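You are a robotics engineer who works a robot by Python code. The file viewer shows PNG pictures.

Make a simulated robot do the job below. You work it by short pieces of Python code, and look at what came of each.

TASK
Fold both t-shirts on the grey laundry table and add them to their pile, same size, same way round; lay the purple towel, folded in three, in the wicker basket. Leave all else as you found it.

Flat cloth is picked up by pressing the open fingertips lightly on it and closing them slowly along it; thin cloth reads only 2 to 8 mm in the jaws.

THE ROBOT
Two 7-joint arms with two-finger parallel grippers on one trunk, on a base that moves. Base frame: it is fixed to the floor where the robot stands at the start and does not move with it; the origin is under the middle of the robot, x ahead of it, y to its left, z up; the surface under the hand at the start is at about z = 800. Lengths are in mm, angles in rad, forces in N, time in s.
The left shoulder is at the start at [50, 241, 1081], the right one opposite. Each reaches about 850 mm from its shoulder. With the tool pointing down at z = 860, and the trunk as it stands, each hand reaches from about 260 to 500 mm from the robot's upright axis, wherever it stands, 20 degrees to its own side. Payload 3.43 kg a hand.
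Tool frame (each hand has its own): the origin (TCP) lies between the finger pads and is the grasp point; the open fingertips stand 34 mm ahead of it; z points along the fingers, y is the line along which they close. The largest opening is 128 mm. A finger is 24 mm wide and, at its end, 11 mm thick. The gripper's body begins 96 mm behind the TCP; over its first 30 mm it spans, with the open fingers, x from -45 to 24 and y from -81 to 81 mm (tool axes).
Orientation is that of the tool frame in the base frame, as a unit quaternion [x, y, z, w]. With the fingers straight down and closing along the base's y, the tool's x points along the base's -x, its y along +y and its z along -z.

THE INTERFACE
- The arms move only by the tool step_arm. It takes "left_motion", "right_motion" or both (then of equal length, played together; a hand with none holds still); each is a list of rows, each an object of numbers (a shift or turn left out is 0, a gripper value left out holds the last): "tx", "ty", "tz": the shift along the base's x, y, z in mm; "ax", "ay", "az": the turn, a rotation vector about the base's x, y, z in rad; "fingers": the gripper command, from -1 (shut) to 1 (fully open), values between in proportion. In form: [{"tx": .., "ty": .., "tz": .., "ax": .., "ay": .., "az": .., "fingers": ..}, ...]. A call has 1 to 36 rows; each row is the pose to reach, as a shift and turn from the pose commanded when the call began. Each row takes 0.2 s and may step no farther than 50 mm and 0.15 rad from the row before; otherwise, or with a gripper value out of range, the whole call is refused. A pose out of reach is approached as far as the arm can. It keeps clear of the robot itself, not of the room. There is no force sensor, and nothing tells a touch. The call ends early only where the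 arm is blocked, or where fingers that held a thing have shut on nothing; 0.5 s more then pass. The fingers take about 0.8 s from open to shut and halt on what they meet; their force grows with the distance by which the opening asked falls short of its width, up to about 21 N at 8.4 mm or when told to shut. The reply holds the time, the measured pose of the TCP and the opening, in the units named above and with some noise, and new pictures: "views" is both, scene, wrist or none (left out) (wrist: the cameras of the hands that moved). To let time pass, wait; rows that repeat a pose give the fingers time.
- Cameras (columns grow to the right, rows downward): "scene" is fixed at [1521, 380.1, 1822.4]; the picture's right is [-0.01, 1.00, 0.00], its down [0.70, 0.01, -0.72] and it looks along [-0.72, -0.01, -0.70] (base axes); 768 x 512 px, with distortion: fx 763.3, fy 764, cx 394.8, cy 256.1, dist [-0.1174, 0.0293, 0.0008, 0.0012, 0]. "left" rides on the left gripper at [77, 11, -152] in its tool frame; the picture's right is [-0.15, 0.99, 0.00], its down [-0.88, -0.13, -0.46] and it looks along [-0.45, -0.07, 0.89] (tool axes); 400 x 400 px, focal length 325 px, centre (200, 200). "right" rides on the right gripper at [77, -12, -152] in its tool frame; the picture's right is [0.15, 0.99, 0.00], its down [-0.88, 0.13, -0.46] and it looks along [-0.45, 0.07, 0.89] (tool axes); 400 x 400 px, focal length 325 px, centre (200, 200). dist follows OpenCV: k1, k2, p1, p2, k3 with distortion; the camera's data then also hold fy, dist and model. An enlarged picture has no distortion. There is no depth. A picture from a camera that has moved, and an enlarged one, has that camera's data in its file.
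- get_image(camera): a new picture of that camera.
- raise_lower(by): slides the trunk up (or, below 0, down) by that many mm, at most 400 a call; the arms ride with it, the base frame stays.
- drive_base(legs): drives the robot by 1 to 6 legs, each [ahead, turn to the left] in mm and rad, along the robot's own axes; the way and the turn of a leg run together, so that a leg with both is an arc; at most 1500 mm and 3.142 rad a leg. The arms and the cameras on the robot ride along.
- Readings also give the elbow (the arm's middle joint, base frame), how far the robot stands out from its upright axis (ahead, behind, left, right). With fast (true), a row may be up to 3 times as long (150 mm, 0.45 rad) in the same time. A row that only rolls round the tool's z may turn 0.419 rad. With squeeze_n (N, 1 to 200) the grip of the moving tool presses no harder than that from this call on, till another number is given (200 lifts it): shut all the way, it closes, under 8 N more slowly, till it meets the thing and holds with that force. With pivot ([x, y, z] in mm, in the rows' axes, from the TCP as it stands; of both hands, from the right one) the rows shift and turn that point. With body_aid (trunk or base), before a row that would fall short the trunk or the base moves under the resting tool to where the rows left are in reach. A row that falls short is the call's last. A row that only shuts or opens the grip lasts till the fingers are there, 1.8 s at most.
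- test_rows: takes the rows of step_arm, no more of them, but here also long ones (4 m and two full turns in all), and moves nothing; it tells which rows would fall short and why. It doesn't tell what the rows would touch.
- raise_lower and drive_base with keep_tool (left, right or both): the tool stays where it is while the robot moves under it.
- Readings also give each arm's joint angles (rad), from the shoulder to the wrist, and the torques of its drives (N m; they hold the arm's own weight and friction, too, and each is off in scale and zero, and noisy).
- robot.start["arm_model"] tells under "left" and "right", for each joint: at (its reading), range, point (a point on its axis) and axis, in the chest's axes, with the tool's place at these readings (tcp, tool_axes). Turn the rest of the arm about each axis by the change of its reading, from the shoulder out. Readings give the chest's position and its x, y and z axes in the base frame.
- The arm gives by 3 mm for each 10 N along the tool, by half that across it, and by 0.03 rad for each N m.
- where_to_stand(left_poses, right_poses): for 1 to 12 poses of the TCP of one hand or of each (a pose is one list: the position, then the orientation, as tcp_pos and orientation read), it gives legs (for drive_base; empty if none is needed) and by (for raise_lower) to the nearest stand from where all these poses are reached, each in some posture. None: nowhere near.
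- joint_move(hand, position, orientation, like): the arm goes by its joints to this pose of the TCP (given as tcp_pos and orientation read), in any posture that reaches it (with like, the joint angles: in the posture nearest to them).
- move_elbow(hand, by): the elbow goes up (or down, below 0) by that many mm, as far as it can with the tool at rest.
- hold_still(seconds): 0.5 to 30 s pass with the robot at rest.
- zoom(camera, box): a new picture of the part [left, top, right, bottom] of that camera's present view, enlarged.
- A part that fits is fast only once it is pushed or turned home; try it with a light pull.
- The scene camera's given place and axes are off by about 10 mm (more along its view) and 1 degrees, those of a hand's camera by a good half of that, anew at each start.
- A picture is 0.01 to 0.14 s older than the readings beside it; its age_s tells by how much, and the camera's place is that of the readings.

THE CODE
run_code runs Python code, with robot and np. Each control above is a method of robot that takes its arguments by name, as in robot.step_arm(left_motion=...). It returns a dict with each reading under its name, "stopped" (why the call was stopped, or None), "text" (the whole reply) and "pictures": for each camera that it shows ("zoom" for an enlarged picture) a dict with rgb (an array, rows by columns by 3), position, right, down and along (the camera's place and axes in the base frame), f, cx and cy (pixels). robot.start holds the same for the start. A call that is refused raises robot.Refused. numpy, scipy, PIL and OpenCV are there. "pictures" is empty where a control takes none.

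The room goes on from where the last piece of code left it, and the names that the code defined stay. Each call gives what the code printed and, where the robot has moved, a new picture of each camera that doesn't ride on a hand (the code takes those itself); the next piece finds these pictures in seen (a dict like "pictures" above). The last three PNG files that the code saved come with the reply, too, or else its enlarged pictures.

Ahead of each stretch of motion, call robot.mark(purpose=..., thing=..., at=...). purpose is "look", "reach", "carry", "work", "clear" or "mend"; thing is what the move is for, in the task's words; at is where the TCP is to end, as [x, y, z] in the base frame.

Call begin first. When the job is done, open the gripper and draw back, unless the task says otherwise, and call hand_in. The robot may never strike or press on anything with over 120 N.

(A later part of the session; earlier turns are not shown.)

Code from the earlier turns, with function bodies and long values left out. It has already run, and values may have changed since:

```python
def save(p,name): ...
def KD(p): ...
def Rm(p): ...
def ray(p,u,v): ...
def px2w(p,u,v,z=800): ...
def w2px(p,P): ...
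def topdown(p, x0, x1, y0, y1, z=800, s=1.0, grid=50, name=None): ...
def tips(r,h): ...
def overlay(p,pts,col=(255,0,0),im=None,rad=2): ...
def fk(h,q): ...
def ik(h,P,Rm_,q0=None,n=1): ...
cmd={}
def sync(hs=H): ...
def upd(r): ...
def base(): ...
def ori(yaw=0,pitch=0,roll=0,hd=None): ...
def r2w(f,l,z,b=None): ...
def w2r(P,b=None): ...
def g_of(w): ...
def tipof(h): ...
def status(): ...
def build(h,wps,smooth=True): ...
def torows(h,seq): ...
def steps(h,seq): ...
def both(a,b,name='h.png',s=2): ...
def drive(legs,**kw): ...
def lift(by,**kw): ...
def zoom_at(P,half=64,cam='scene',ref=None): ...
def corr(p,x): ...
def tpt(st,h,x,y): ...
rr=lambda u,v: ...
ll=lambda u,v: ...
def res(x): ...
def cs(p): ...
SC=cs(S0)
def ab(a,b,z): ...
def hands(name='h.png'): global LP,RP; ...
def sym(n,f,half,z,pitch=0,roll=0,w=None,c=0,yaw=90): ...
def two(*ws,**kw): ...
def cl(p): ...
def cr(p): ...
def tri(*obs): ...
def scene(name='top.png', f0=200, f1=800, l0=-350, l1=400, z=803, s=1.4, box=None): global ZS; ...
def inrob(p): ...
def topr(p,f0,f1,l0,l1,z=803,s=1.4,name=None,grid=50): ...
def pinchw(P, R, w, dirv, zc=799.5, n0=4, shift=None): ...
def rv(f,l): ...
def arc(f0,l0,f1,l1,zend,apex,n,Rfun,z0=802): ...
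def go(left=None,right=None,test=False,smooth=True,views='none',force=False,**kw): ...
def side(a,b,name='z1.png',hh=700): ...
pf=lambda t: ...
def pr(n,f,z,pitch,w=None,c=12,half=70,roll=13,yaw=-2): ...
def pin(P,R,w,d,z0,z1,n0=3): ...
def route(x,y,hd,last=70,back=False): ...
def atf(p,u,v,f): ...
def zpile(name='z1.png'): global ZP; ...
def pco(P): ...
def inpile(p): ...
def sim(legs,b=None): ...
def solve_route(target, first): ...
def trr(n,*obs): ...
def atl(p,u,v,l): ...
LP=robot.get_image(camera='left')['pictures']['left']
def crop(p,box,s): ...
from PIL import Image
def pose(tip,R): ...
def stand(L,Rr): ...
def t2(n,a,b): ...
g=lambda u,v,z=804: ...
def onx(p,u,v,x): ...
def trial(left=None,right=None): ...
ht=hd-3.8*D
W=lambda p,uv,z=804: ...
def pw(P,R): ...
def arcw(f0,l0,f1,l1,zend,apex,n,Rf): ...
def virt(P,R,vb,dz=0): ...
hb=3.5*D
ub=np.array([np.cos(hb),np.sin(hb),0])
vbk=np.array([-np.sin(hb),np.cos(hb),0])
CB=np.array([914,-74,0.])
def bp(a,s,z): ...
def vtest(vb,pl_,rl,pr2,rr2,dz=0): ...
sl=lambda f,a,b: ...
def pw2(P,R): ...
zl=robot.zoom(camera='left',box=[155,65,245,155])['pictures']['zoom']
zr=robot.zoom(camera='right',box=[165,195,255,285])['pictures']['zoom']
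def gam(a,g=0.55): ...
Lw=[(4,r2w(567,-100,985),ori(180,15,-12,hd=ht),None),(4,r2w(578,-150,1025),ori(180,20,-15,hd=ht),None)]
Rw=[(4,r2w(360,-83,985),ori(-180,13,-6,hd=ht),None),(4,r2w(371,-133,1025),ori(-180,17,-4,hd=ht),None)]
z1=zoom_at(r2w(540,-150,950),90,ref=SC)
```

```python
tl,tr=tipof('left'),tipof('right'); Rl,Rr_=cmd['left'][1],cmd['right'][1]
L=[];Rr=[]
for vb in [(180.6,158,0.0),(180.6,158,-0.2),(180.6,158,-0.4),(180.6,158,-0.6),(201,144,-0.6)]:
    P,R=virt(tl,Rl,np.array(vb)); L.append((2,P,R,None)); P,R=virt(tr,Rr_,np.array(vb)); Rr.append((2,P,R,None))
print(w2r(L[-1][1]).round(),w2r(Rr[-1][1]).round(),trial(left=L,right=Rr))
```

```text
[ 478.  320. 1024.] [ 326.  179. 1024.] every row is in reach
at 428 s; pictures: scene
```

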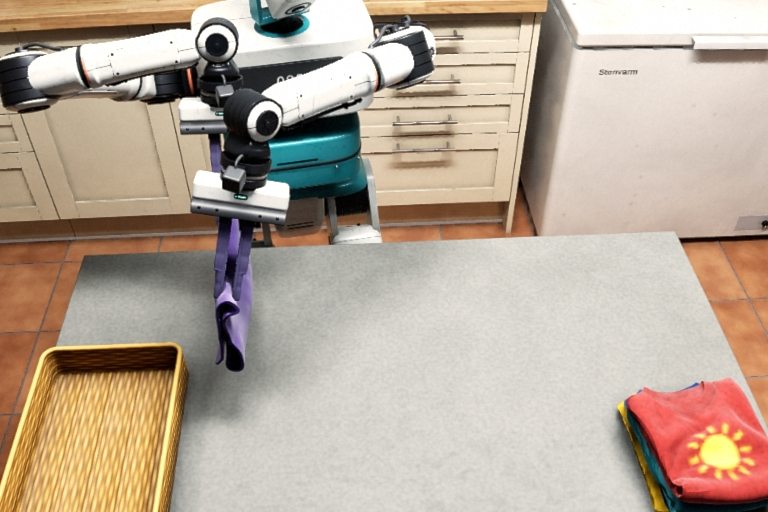

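```python
for vb in [(181,158,-0.6),(181,158,-0.68),(181,158,-0.75),(193,149,-0.62),(193,148,-0.68)]:
    for a in [(30,-22,28,0),(33,-24,31,3),(36,-26,34,5)]:
        print(vb,a,vtest(vb,*a)[:130])
```

```text
(181, 158, -0.6) (30, -22, 28, 0) left hand would fall short: row 3, 4, 5 (row 3: the arm is stretched; short by 47.0 mm and 0.07 rad; another posture of the arm re
(181, 158, -0.6) (33, -24, 31, 3) left hand would fall short: row 3, 4 (row 3: joint 4 at its end (1 is at the shoulder); short by 11.0 mm and 0.017 rad; another po
(181, 158, -0.6) (36, -26, 34, 5) every row is in reach
(181, 158, -0.68) (30, -22, 28, 0) left hand would fall short: row 4 (row 4: the arm is stretched; short by 42.0 mm and 0.0 rad; another posture of the arm reaches t
(181, 158, -0.68) (33, -24, 31, 3) right hand would fall short: row 3, 4, 5, 6, 7 (row 3: the arm would meet the robot's body; short by 22.0 mm and 0.052 rad; no cle
(181, 158, -0.68) (36, -26, 34, 5) right hand would fall short: row 3, 6, 7 (row 3: the arm would meet the robot's body; short by 8.0 mm and 0.017 rad; no clear post
(181, 158, -0.75) (30, -22, 28, 0) right hand would fall short: row 3, 4, 5, 6, 7 (row 3: the arm would meet the robot's body; short by 67.0 mm and 0.14 rad; no clea
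(181, 158, -0.75) (33, -24, 31, 3) right hand would fall short: row 3, 4, 5, 6, 7 (row 3: the arm would meet the robot's body; short by 50.0 mm and 0.122 rad; no cle
(181, 158, -0.75) (36, -26, 34, 5) right hand would fall short: row 3, 4, 5, 6, 7 (row 3: the arm would meet the robot's body; short by 34.0 mm and 0.07 rad; no clea
(193, 149, -0.62) (30, -22, 28, 0) left hand would fall short: row 4 (row 4: the arm is stretched; short by 31.0 mm and 0.0 rad; another posture of the arm reaches t
(193, 149, -0.62) (33, -24, 31, 3) every row is in reach
(193, 149, -0.62) (36, -26, 34, 5) every row is in reach
(193, 148, -0.68) (30, -22, 28, 0) right hand would fall short: row 3, 4, 5, 6, 7 (row 3: the arm would meet the robot's body; short by 28.0 mm and 0.052 rad; no cle
(193, 148, -0.68) (33, -24, 31, 3) right hand would fall short: row 3, 5, 6, 7 (row 3: the arm would meet the robot's body; short by 10.0 mm and 0.017 rad; no clear 
(193, 148, -0.68) (36, -26, 34, 5) every row is in reach
at 428 s; pictures: scene
```

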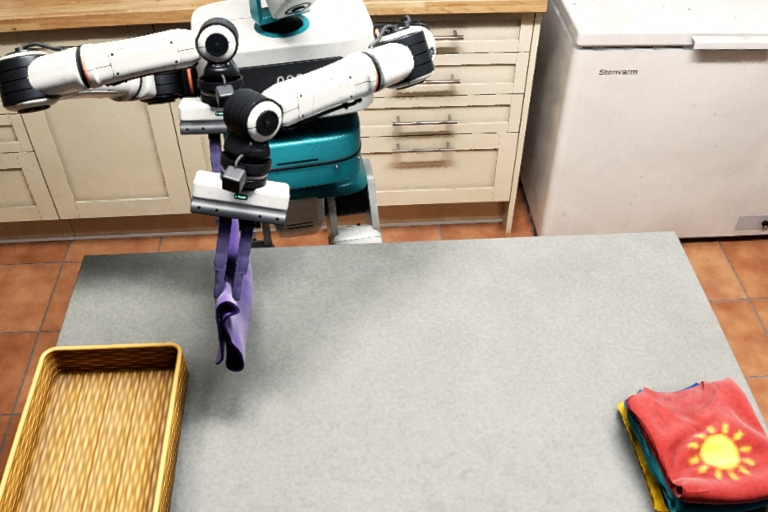

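```python
r=drive([[0,-0.83],[20,0]],keep_tool='both'); print(r['text'][:300]); status(); hands()
```

```text
t: 436.7
left_tcp_pos: [764.8, 144.8, 1054.9]
left_orientation: [0.976, 0.052, 0.177, 0.115]
left_grip_width: 13.7
left_joint angles: [2.536, 1.117, -2.136, 1.981, -1.415, 1.445, 1.506]
left_joint torques: [8.54, -6.47, 6.64, -2.93, -0.74, -0.31, 0.06]
left_elbow: [614.0, 482.0, 1216.0]
right_tcp_po
left tip [ 777.   137.8 1023.9] rel [ 481.  323. 1024.] err [0. 0. 0.] w 13.7 q [2.54, 1.12, -2.14, 1.98, -1.42, 1.44, 1.51] tau [8.54, -6.47, 6.64, -2.93, -0.74, -0.31, 0.06]
right tip [ 571.8  107.9 1023.4] rel [ 331.  179. 1023.] err [0. 0. 0.] w 10.8 q [2.07, -0.22, -1.38, 1.51, -1.38, 1.56, 1.03] tau [10.25, 4.18, 7.14, -1.92, -0.2, -0.09, -0.03]
base [198.3   154.     -0.619] chest z 1097.9 out [500.0, 280.0, 580.0, 300.0] t 436.7
at 437 s; pictures: scene, h.png
```

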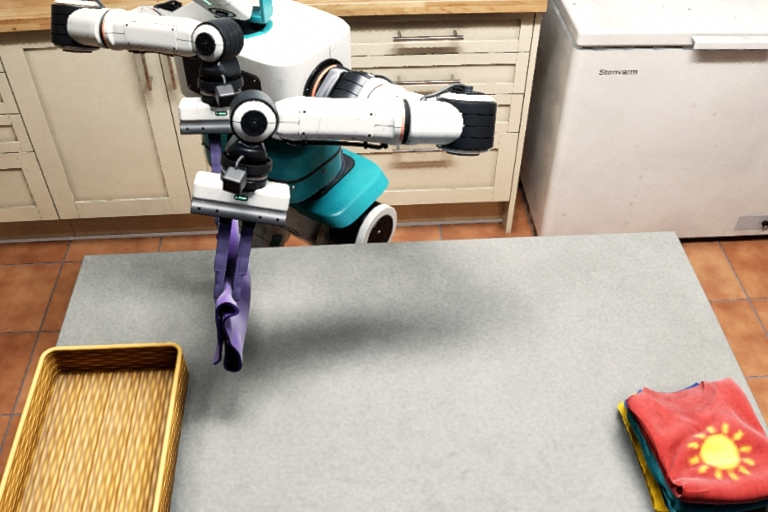

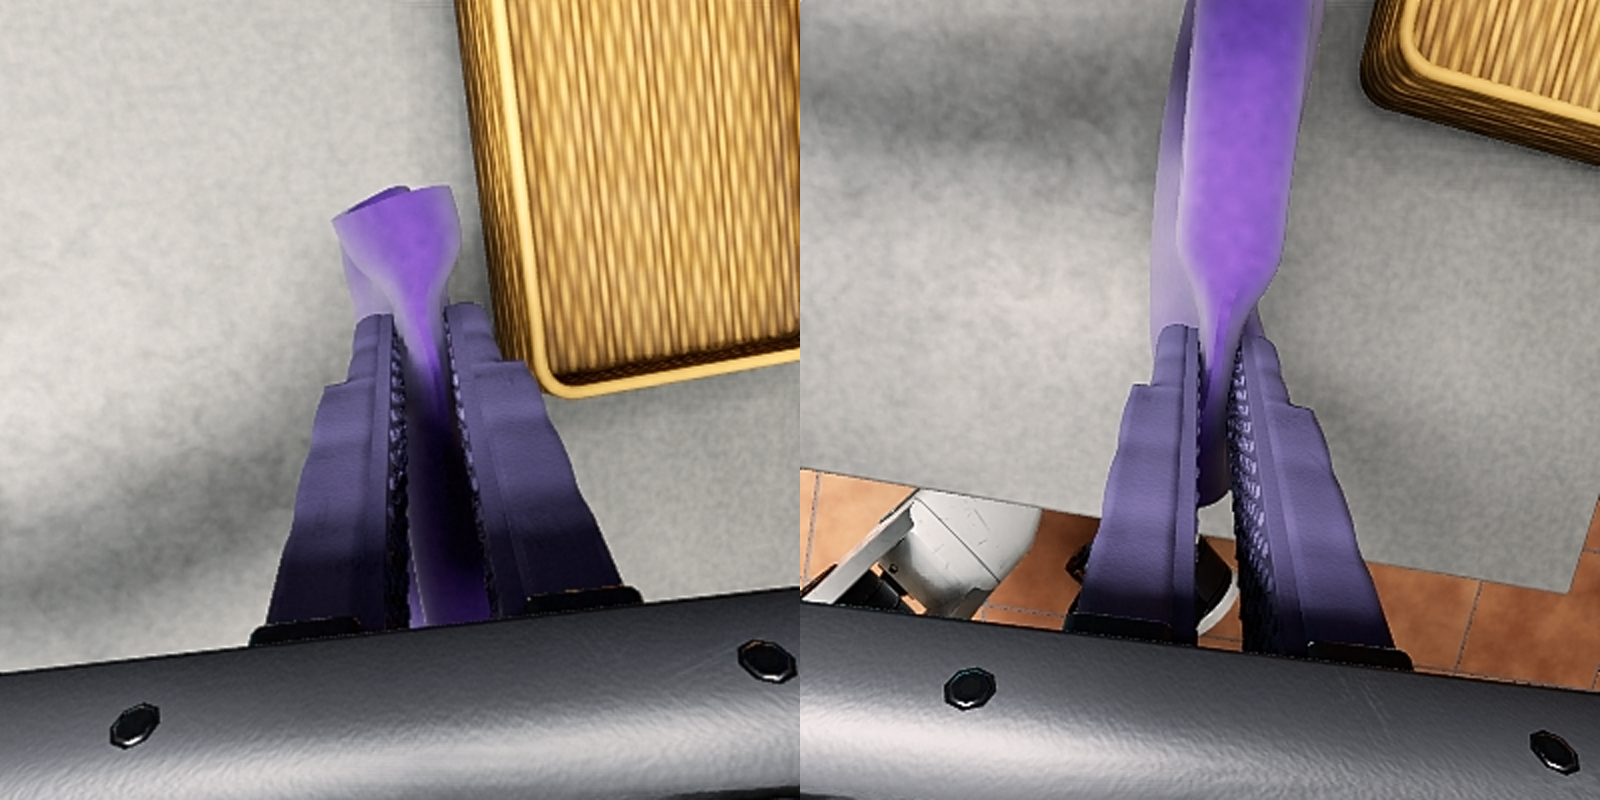

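```python
def both_w(n,s,z,a,w=None,a0=0): return ((n,bp(103+a0,s,z),ori(180,a[0],a[1],hd=hb),w),(n,bp(-103+a0,s,z),ori(-180,a[2],a[3],hd=hb),w))
for a0 in (0,-8):
  for a in [(32,-26,28,0),(34,-28,28,0),(36,-30,30,0),(38,-32,30,0)]:
    ws=[both_w(3,0,1015,a,a0=a0),both_w(1,-45,990,a,a0=a0),both_w(1,-72,935,a,a0=a0),both_w(2,-20,870,a,a0=a0),both_w(1,32,822,a,a0=a0)]
    print(a0,a,trial(left=[w[0] for w in ws],right=[w[1] for w in ws])[:150])
```

```text
0 (32, -26, 28, 0) left hand would fall short: row 5 (row 5: the arm is stretched; short by 10.0 mm and 0.0 rad; another posture of the arm reaches the last pose; with b
0 (34, -28, 28, 0) right hand would fall short: row 3, 4 (row 3: the arm would meet the robot's body; short by 21.0 mm and 0.017 rad; another posture of the arm reaches 
0 (36, -30, 30, 0) every row is in reach
0 (38, -32, 30, 0) every row is in reach
-8 (32, -26, 28, 0) every row is in reach
-8 (34, -28, 28, 0) every row is in reach
-8 (36, -30, 30, 0) every row is in reach
-8 (38, -32, 30, 0) every row is in reach
at 437 s; pictures: scene
```

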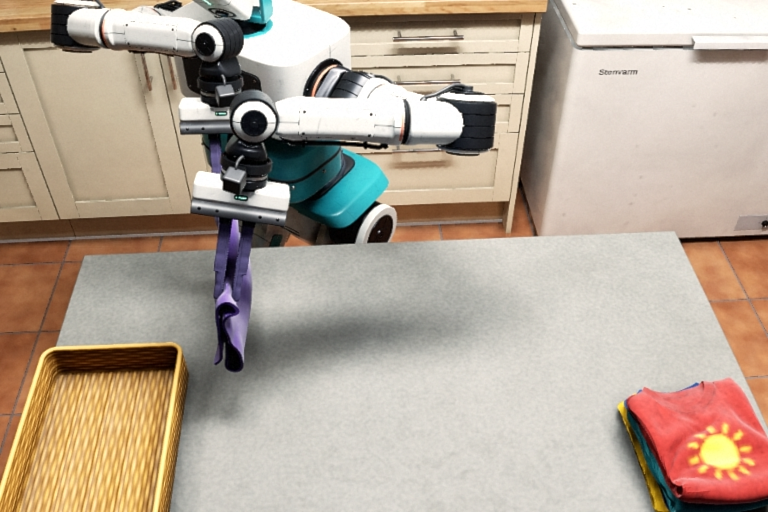

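```python
a=(34,-28,31,1)
ws=[both_w(14,-35,1018,a,a0=-3)]
go(left=[w[0] for w in ws],right=[w[1] for w in ws]); status(); hands()
z1=robot.zoom(camera='scene',box=[0,312,300,512])['pictures']['zoom']; Image.fromarray(z1['rgb']).resize((1152,768),Image.LANCZOS).save('z1.png')
```

```text
left tip [1014.6 -103.  1017.5] rel [ 814.  264. 1017.] err [-1.2 -0.2 -0.5] w 11.7 q [1.88, 0.37, -1.92, 0.64, -1.34, 0.92, 0.81] tau [18.99, 0.46, 3.56, -2.8, -0.84, -1.18, 0.01]
right tip [ 811.1 -116.3 1017.4] rel [ 656.  136. 1017.] err [ 0.8 -0.7 -0.5] w 10.8 q [1.83, -0.22, -1.46, 0.58, -1.54, 1.27, 0.15] tau [17.95, 2.18, 4.7, -0.2, -0.07, -0.29, 0.06]
base [198.3   153.9    -0.619] chest z 1098.4 out [820.0, 280.0, 400.0, 300.0] t 440.3
at 441 s; pictures: scene, h.png, z1.png
```

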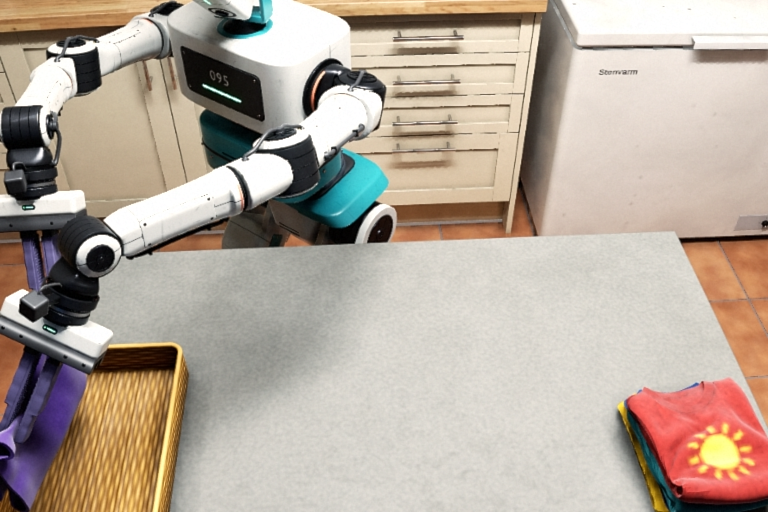

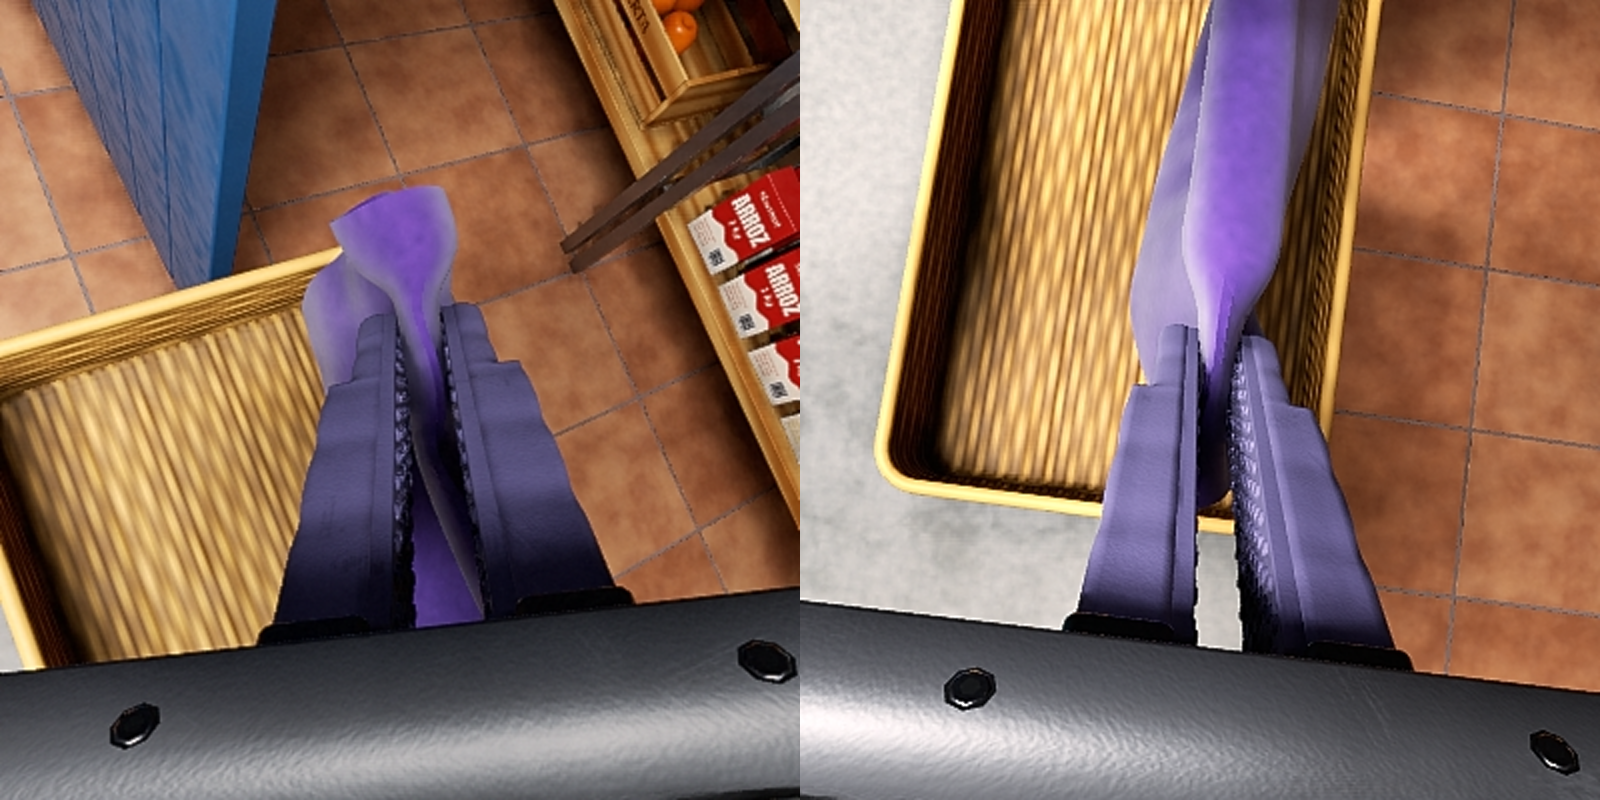

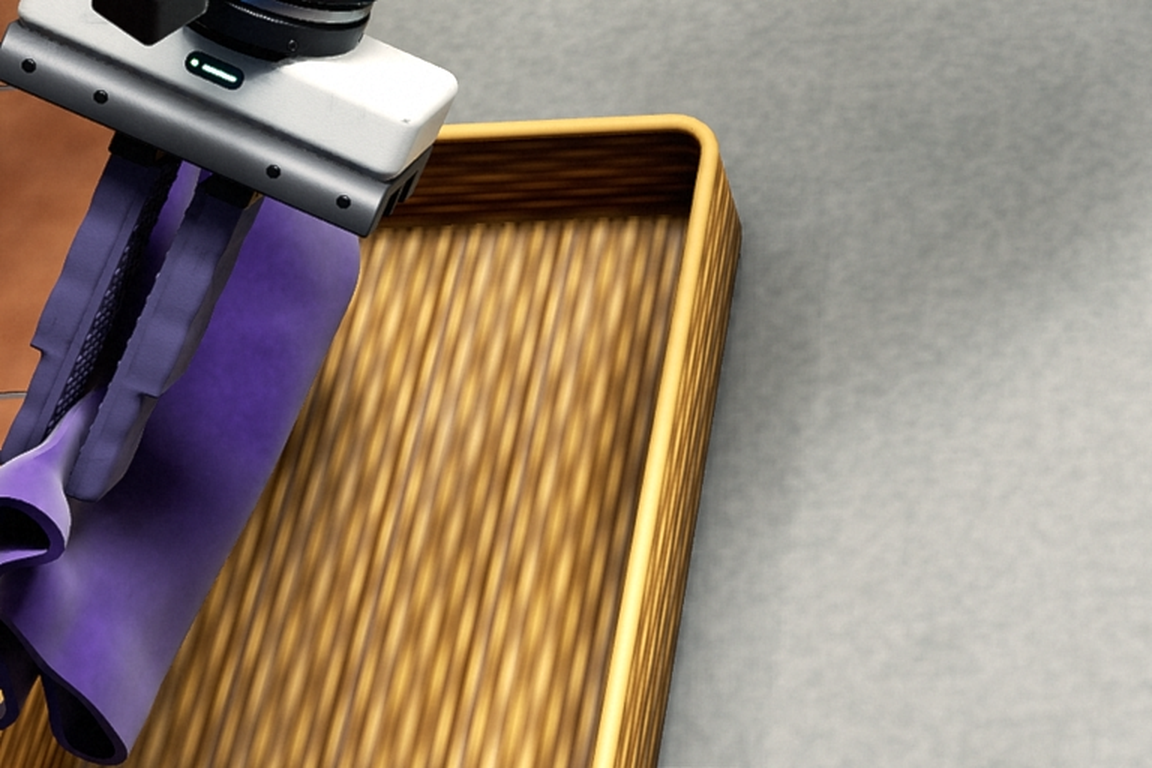

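```python
def tob(P): d=np.array(P).ravel()-CB; return np.array([d@ub,d@vbk,d[2]]).round()
pl=cl(LP); pr_=cr(RP); A=cs(z1)
for n,p,uv,z in [('far rim',pl,ll(100,323),859),('far rim',pl,ll(300,266),859),('far floor',pl,ll(50,380),804),('far floor',pl,ll(280,315),804),('left floor',pl,ll(30,450),804),('left floor',pl,ll(90,650),804),('left rim',pl,ll(30,650),859),
   ('near rim',pr_,rr(920,488),859),('near rim',pr_,rr(1220,525),859),('near floor',pr_,rr(970,474),804),('left floor',pr_,rr(938,440),804),('left floor',pr_,rr(1000,20),804),('left rim',pr_,rr(885,440),859),('right rim',pr_,rr(1327,400),859),('right rim',pr_,rr(1372,20),859),('right floor',pr_,rr(1290,330),804)]:
    print(n,tob(px2w(p,*uv,z)))
P,e=tri((A,(128/1.5,745/1.5)),(pl,ll(305,293))); print('loop far',tob(P),e)
P,e=tri((A,(58/1.5,550/1.5)),(pl,ll(331,222))); print('top far',tob(P),e)
P,e=tri((A,(358/1.5,270/1.5)),(pr_,rr(1135,330))); print('near?',tob(P),e)
```

```text
far rim [187.  45. 859.]
far rim [187. -61. 859.]
far floor [182.  79. 804.]
far floor [180. -54. 804.]
left floor [149. 100. 804.]
left floor [ 40. 105. 804.]
left rim [ 55. 118. 859.]
near rim [-171.   99.  859.]
near rim [-169.  -61.  859.]
near floor [-165.   90.  804.]
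left floor [-147.  112.  804.]
left floor [125. 119. 804.]
left rim [-149.  121.  859.]
right rim [ -93. -110.  859.]
right rim [ 129. -108.  859.]
right floor [-47. -94. 804.]
loop far [151. -33. 926.] [np.float64(4.1), np.float64(4.1)]
top far [ 137.  -20. 1031.] [np.float64(0.1), np.float64(0.1)]
near? [-75.  -6. 896.] [np.float64(4.1), np.float64(4.1)]
at 441 s; pictures: none, as the robot has not moved
```

```python
path=[(4,-45,975,(35,-29,31,1)),(3,-62,940,(35,-29,30,0)),(3,-37,905,(34,-27,29,-2)),(4,5,862,(33,-23,28,-4)),(3,31,835,(32,-19,28,-5)),(2,38,826,(32,-18,28,-5))]
ws=[both_w(n,s,z,a,a0=4) for n,s,z,a in path]
print(go(left=[w[0] for w in ws],right=[w[1] for w in ws],test=True))
def clear(P,R,w=15):
    g=np.linspace(0,1,9); pts=[]
    for x in (-45,24):
        for y in np.linspace(-81,81,17): pts.append([x,y,-130])
    for y in (-w/2-14,w/2+14):
        for x in (-12,12):
            for z in np.linspace(-130,0,27): pts.append([x,y,z])
    Q=np.array([tob(P+R.apply(p)) for p in pts])
    dl=np.hypot(Q[:,1]-118,np.maximum(Q[:,2]-858,0)).min(); dn=np.hypot(Q[:,0]+170,np.maximum(Q[:,2]-858,0)).min()
    return round(dl-6),round(dn-6),Q[:,2].min()
for w in ws[-2:]: print(clear(w[0][1],w[0][2]),clear(w[1][1],w[1][2]))
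w=both_w(1,56,832,(32,-16,28,-5),a0=4); print(clear(w[0][1],w[0][2],34),clear(w[1][1],w[1][2],34))
```

```text
TEST n 19 right hand would fall short: row 15, 16, 17, 18, 19 (row 15: the arm would meet the robot's body; short by 11.0 mm and 0.0 rad; no clear posture reaches the last pose from here; it does with the base 100.0 mm ahead and 0.0 to the left; it does with the tool turned by [0.175, -0.175, 0.105] rad about the base axes; with body_aid the robot looks for a place from which the rows are in reach)
False
(37, 172, np.float64(823.0)) (56, 34, np.float64(828.0))
(31, 169, np.float64(814.0)) (48, 29, np.float64(819.0))
(12, 172, np.float64(818.0)) (22, 32, np.float64(824.0))
at 443 s; pictures: scene
```

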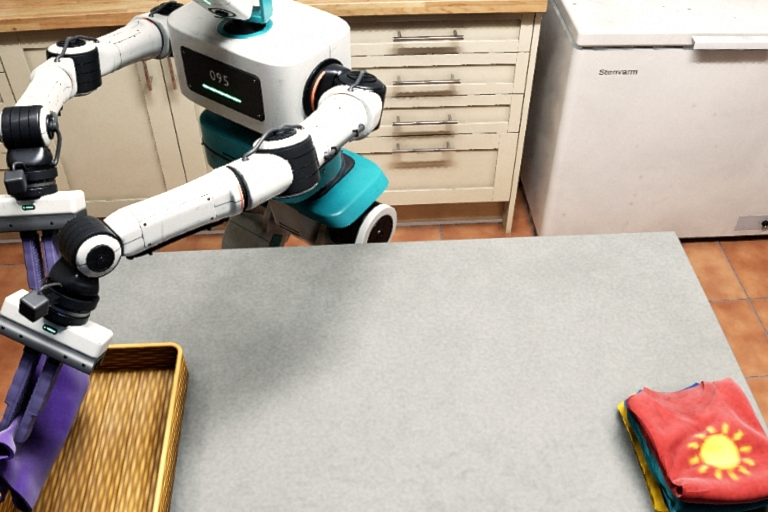

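```python
path=[(4,-45,975,(35,-29,31,1)),(3,-62,940,(35,-29,30,1)),(3,-37,905,(34,-27,30,2)),(4,5,862,(33,-23,30,3)),(3,31,835,(32,-19,30,4)),(2,38,825,(32,-18,30,4))]
ws=[both_w(n,s,z,a,a0=4) for n,s,z,a in path]
ext=[both_w(2,56,832,(32,-16,30,6),a0=4),both_w(3,50,920,(32,-18,30,6),a0=4)]
ok=go(left=[w[0] for w in ws+ext],right=[w[1] for w in ws+ext],test=True)
if ok:
    go(left=[w[0] for w in ws],right=[w[1] for w in ws]); status(); hands()
    z1=robot.zoom(camera='scene',box=[0,312,300,512])['pictures']['zoom']; Image.fromarray(z1['rgb']).resize((1152,768),Image.LANCZOS).save('z1.png')
```

```text
TEST n 24 every row is in reach
left tip [1017.8  -29.9  826.4] rel [774. 326. 826.] err [-0.6 -0.2  1.4] w 11.7 q [1.7, 0.5, -2.14, 0.88, -1.51, 0.71, 1.08] tau [17.14, -0.13, 3.97, -3.58, -0.79, -0.33, 0.07]
right tip [813.8 -44.3 826.6] rel [616. 196. 827.] err [ 0.9 -2.   1.6] w 10.7 q [1.52, -0.26, -1.63, 0.74, -1.7, 0.99, 0.35] tau [13.92, -2.18, 4.96, 0.98, 0.39, 0.0, 0.01]
base [198.3   153.9    -0.619] chest z 1097.8 out [790.0, 280.0, 440.0, 300.0] t 447.0
at 447 s; pictures: scene, h.png, z1.png
```

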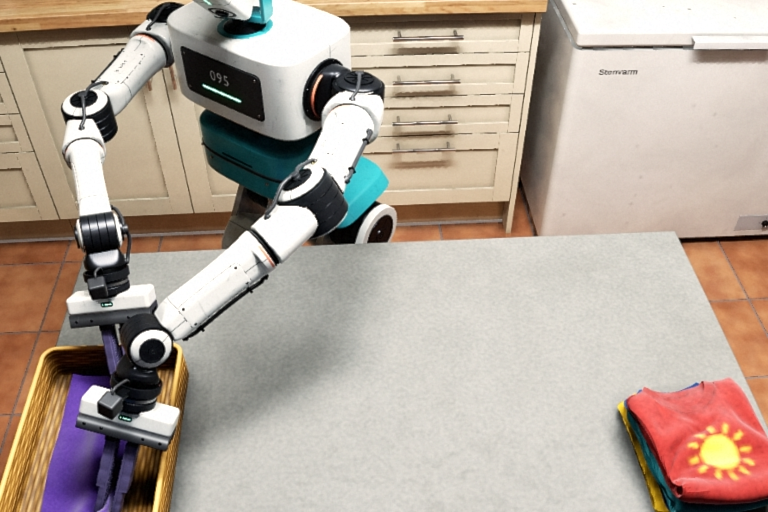

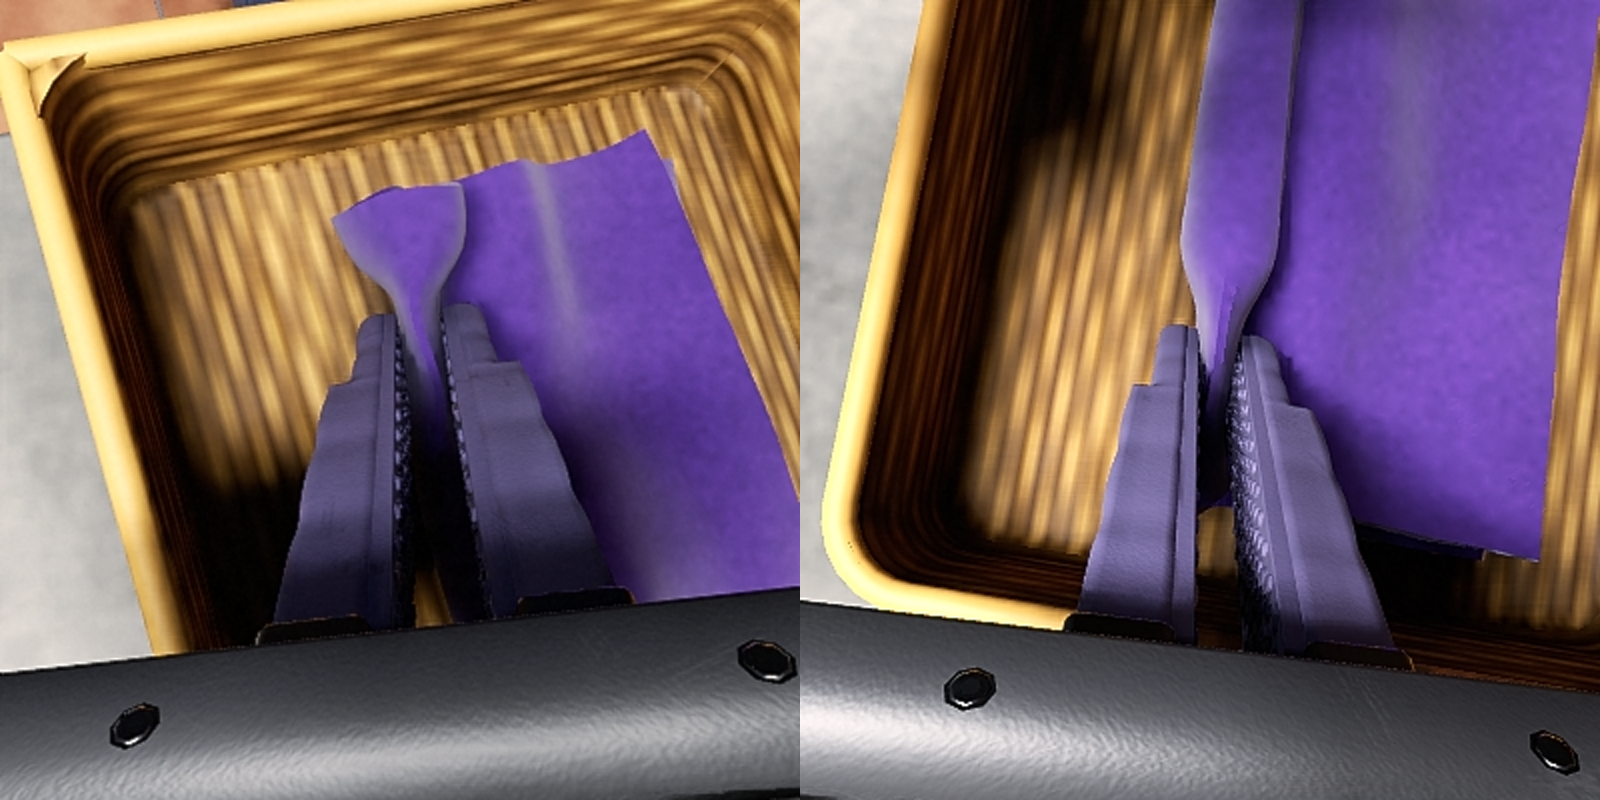

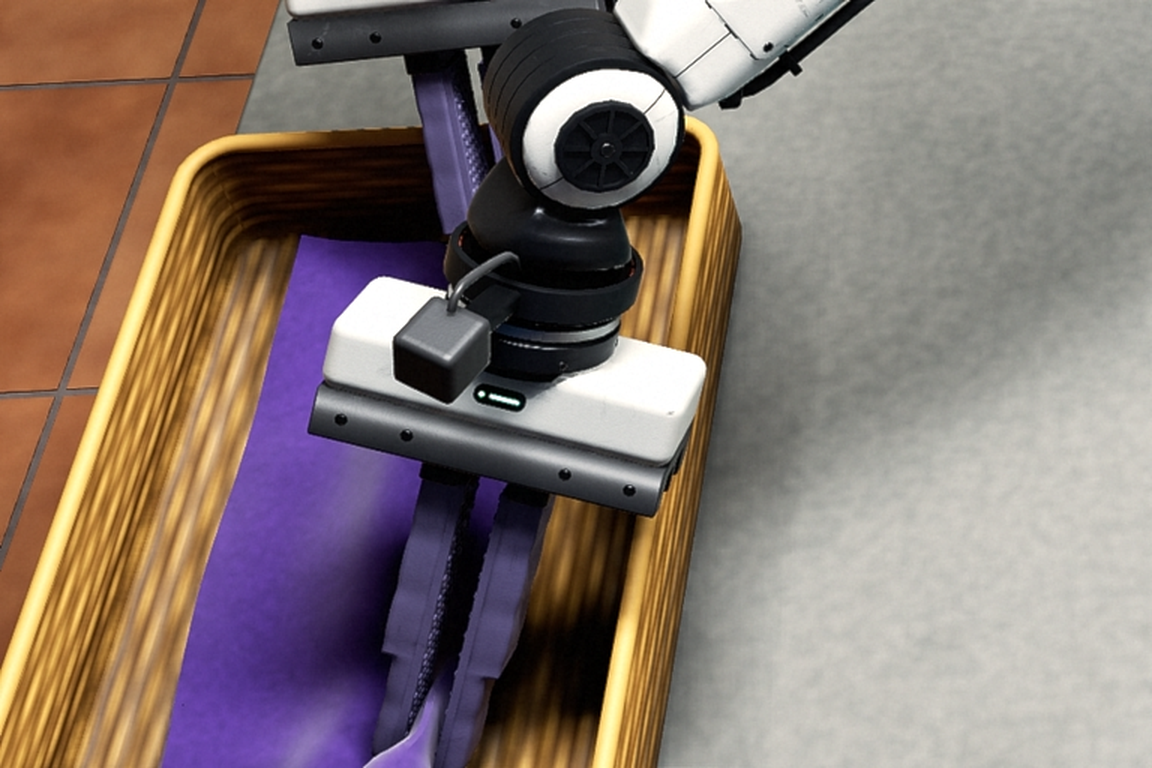

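```python
robot.mark(purpose='clear',thing='purple towel',at=[float(x) for x in bp(90,60,975)])
ws=[both_w(5,50,831,(32,-16,30,5),w=38,a0=4),both_w(2,54,838,(32,-15,30,6),a0=4),both_w(2,52,870,(32,-16,30,6),a0=2),both_w(4,45,950,(32,-18,30,6),w=50,a0=-10)]
go(left=[w[0] for w in ws],right=[w[1] for w in ws]); status(); hands()
z1=robot.zoom(camera='scene',box=[0,312,300,512])['pictures']['zoom']; Image.fromarray(z1['rgb']).resize((1152,768),Image.LANCZOS).save('z1.png')
```

```text
left tip [1003.8  -23.7  950.1] rel [759. 323. 950.] err [-0.3 -0.2  0.1] w 50.1 q [1.93, 0.55, -2.09, 0.99, -1.48, 0.93, 1.06] tau [16.68, -1.72, 5.93, -3.09, -0.39, -0.69, 0.05]
right tip [798.1 -35.7 950.3] rel [599. 194. 950.] err [-0.4  0.3  0.2] w 49.8 q [1.72, -0.2, -1.5, 0.85, -1.59, 1.17, 0.36] tau [16.89, 0.75, 6.04, 0.04, -0.15, -0.52, -0.02]
base [198.3   153.9    -0.619] chest z 1097.7 out [780.0, 280.0, 460.0, 300.0] t 450.1
at 450 s; pictures: scene, h.png, z1.png
```

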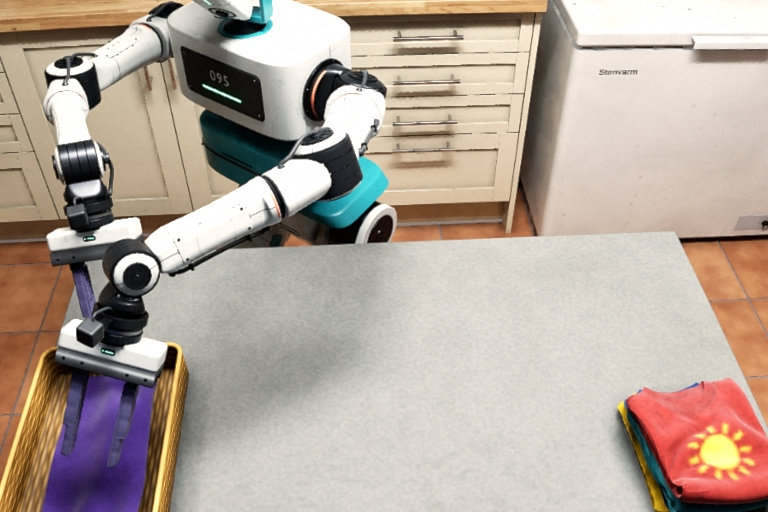

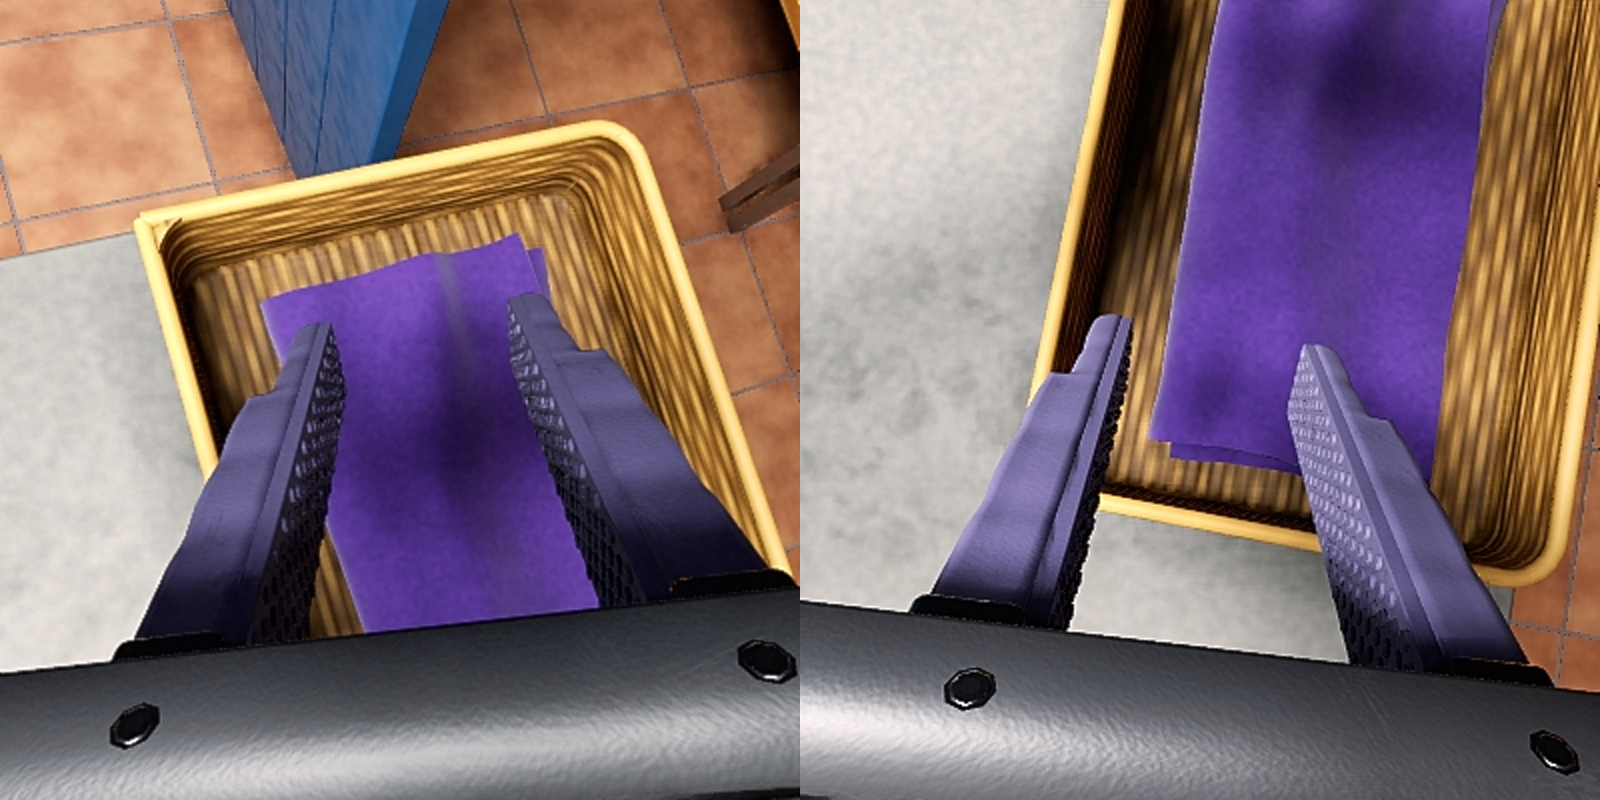

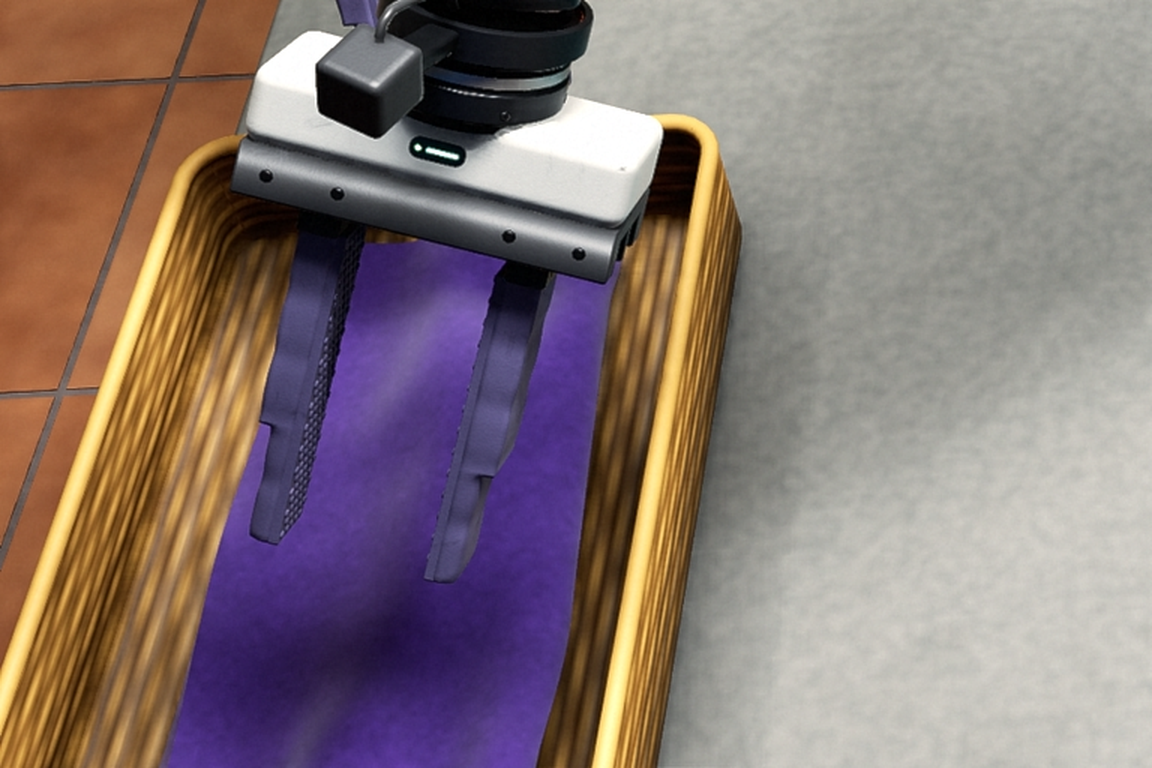

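```python
pl=cl(LP); pr_=cr(RP)
for n,p,uv in [('far left',pl,ll(261,301)),('far right top',pl,ll(518,234)),('far right',pl,ll(543,250)),('mid left',pl,ll(362,625)),('near left',pr_,rr(1150,438)),('near right',pr_,rr(1432,480)),('mid left',pr_,rr(1200,130)),('mid right',pr_,rr(1478,130))]:
    print(n,tob(px2w(p,*uv,820)))
Lw=[(5,r2w(660,310,1010),ori(205,25,-8),70),(7,r2w(470,270,1040),ori(180,12,-5),90)]
Rw=[(5,r2w(520,70,1010),ori(-160,20,8),70),(7,r2w(440,-130,1040),ori(-180,12,5),90)]
if go(left=Lw,right=Rw,test=True):
    robot.mark(purpose='clear',thing='purple towel',at=[float(x) for x in r2w(463,273,1073)])
    go(left=Lw,right=Rw); status(); hands()
    z1=robot.zoom(camera='scene',box=[0,312,300,512])['pictures']['zoom']; z2=robot.zoom(camera='scene',box=[528,352,768,512])['pictures']['zoom']
    Image.fromarray(np.hstack([z1['rgb'],z2['rgb']])).save('z1.png')
```

```text
far left [154.  78. 820.]
far right top [158. -62. 820.]
far right [146. -73. 820.]
mid left [ -7.  74. 820.]
near left [-139.   73.  820.]
near right [-133.  -68.  820.]
mid left [ 22.  78. 820.]
mid right [ 48. -62. 820.]
TEST n 12 every row is in reach
left tip [ 737.7  101.9 1040.3] rel [ 469.  271. 1040.] err [-0.1  0.8  0.3] w 89.7 q [2.38, 0.97, -1.95, 1.77, -1.17, 1.57, 0.75] tau [10.09, -5.14, 6.69, -2.68, -0.11, -0.23, 0.04]
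right tip [ 481.1 -207.3 1039.8] rel [ 440. -130. 1040.] err [-0.3 -0.1 -0.2] w 89.8 q [2.0, 0.67, -1.41, 1.85, -1.29, 1.72, 1.23] tau [12.46, -1.97, 6.53, -2.0, -0.19, -0.11, -0.09]
base [198.3   153.9    -0.619] chest z 1097.7 out [520.0, 280.0, 560.0, 480.0] t 452.9
at 453 s; pictures: scene, h.png, z1.png
```

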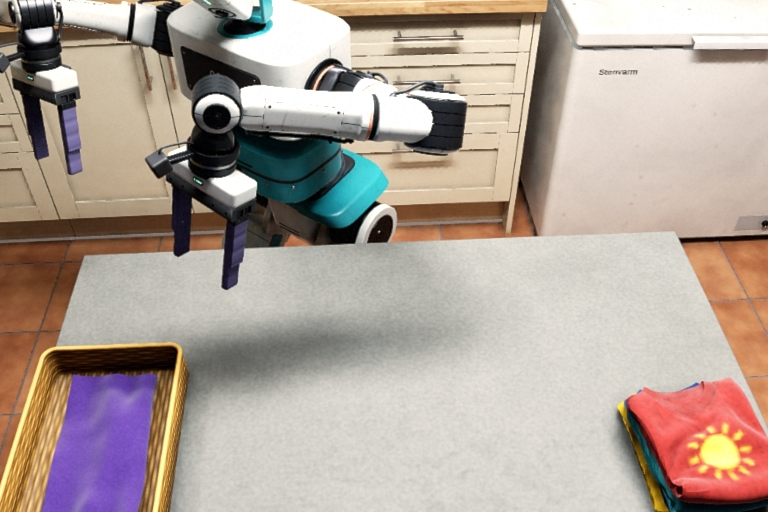

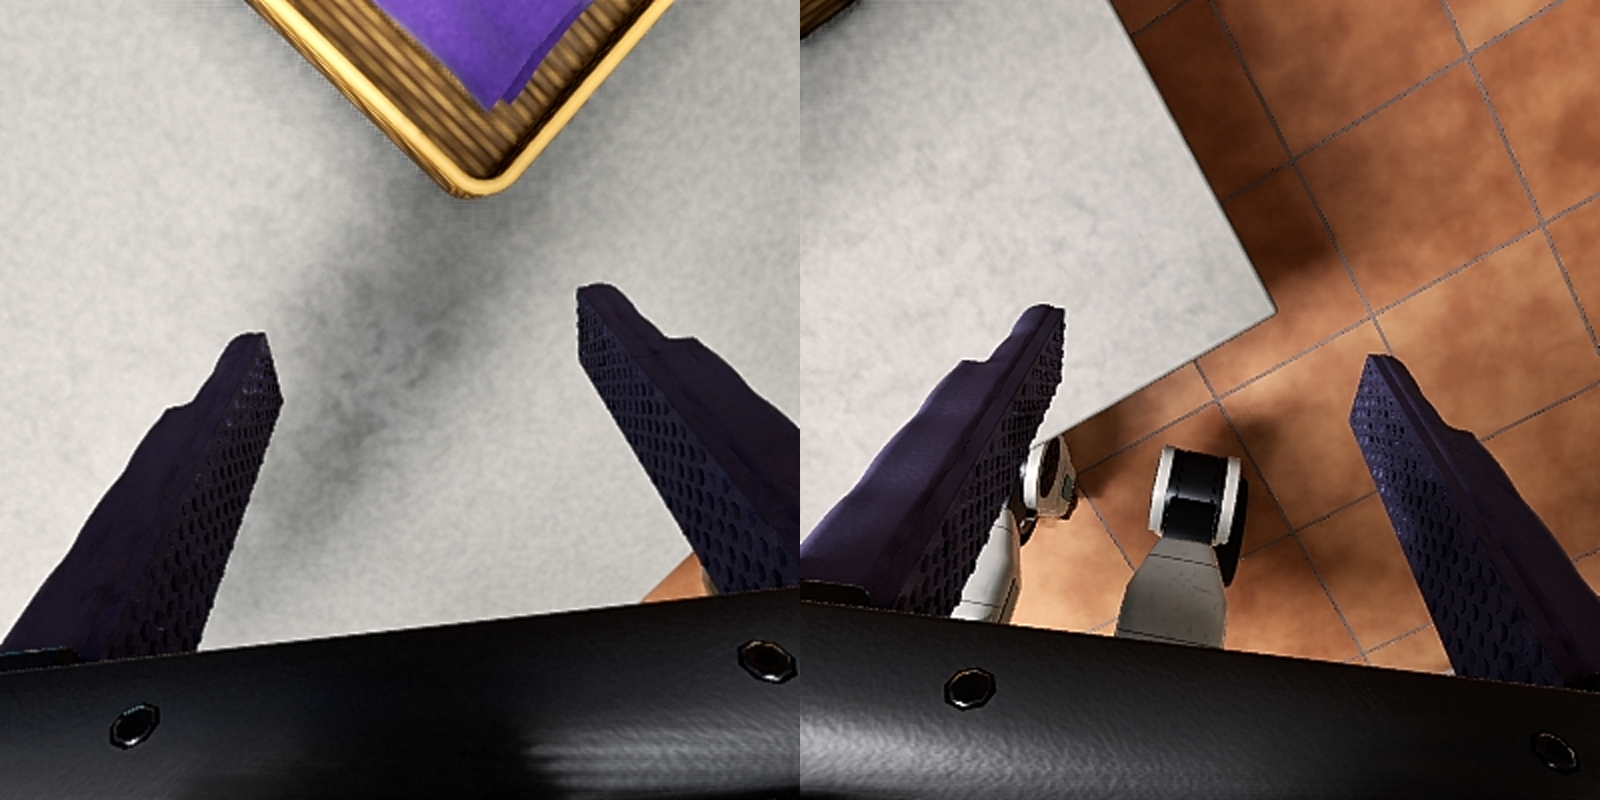

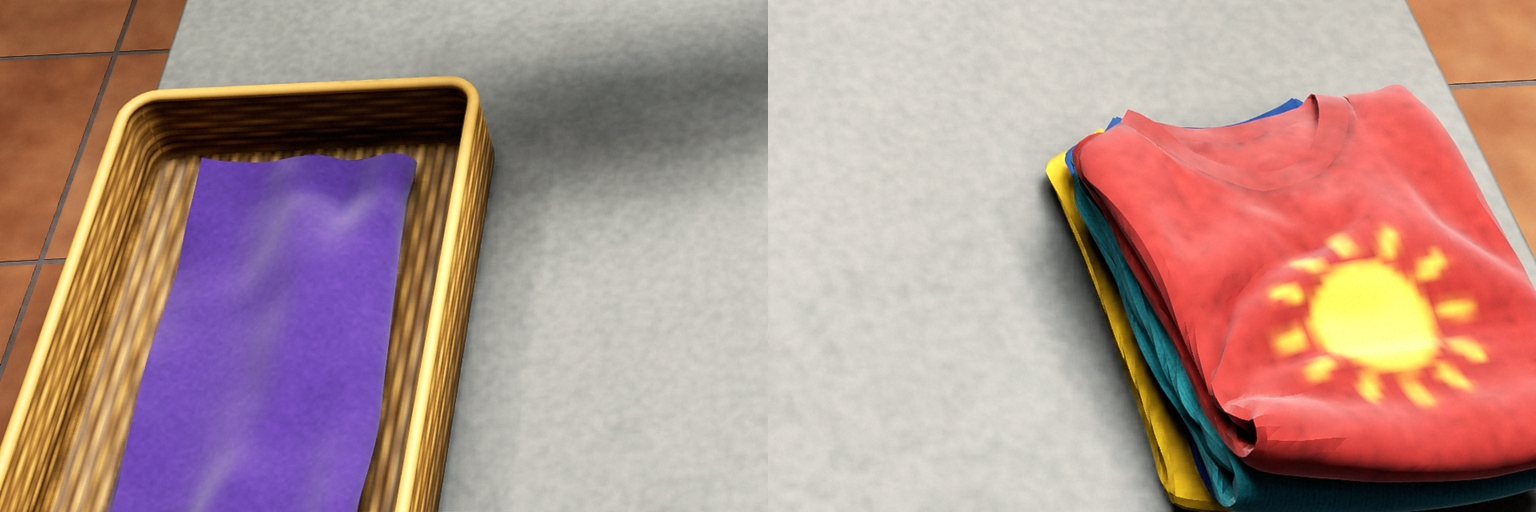

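Request:
hand_in()

```text
Handed in.
```

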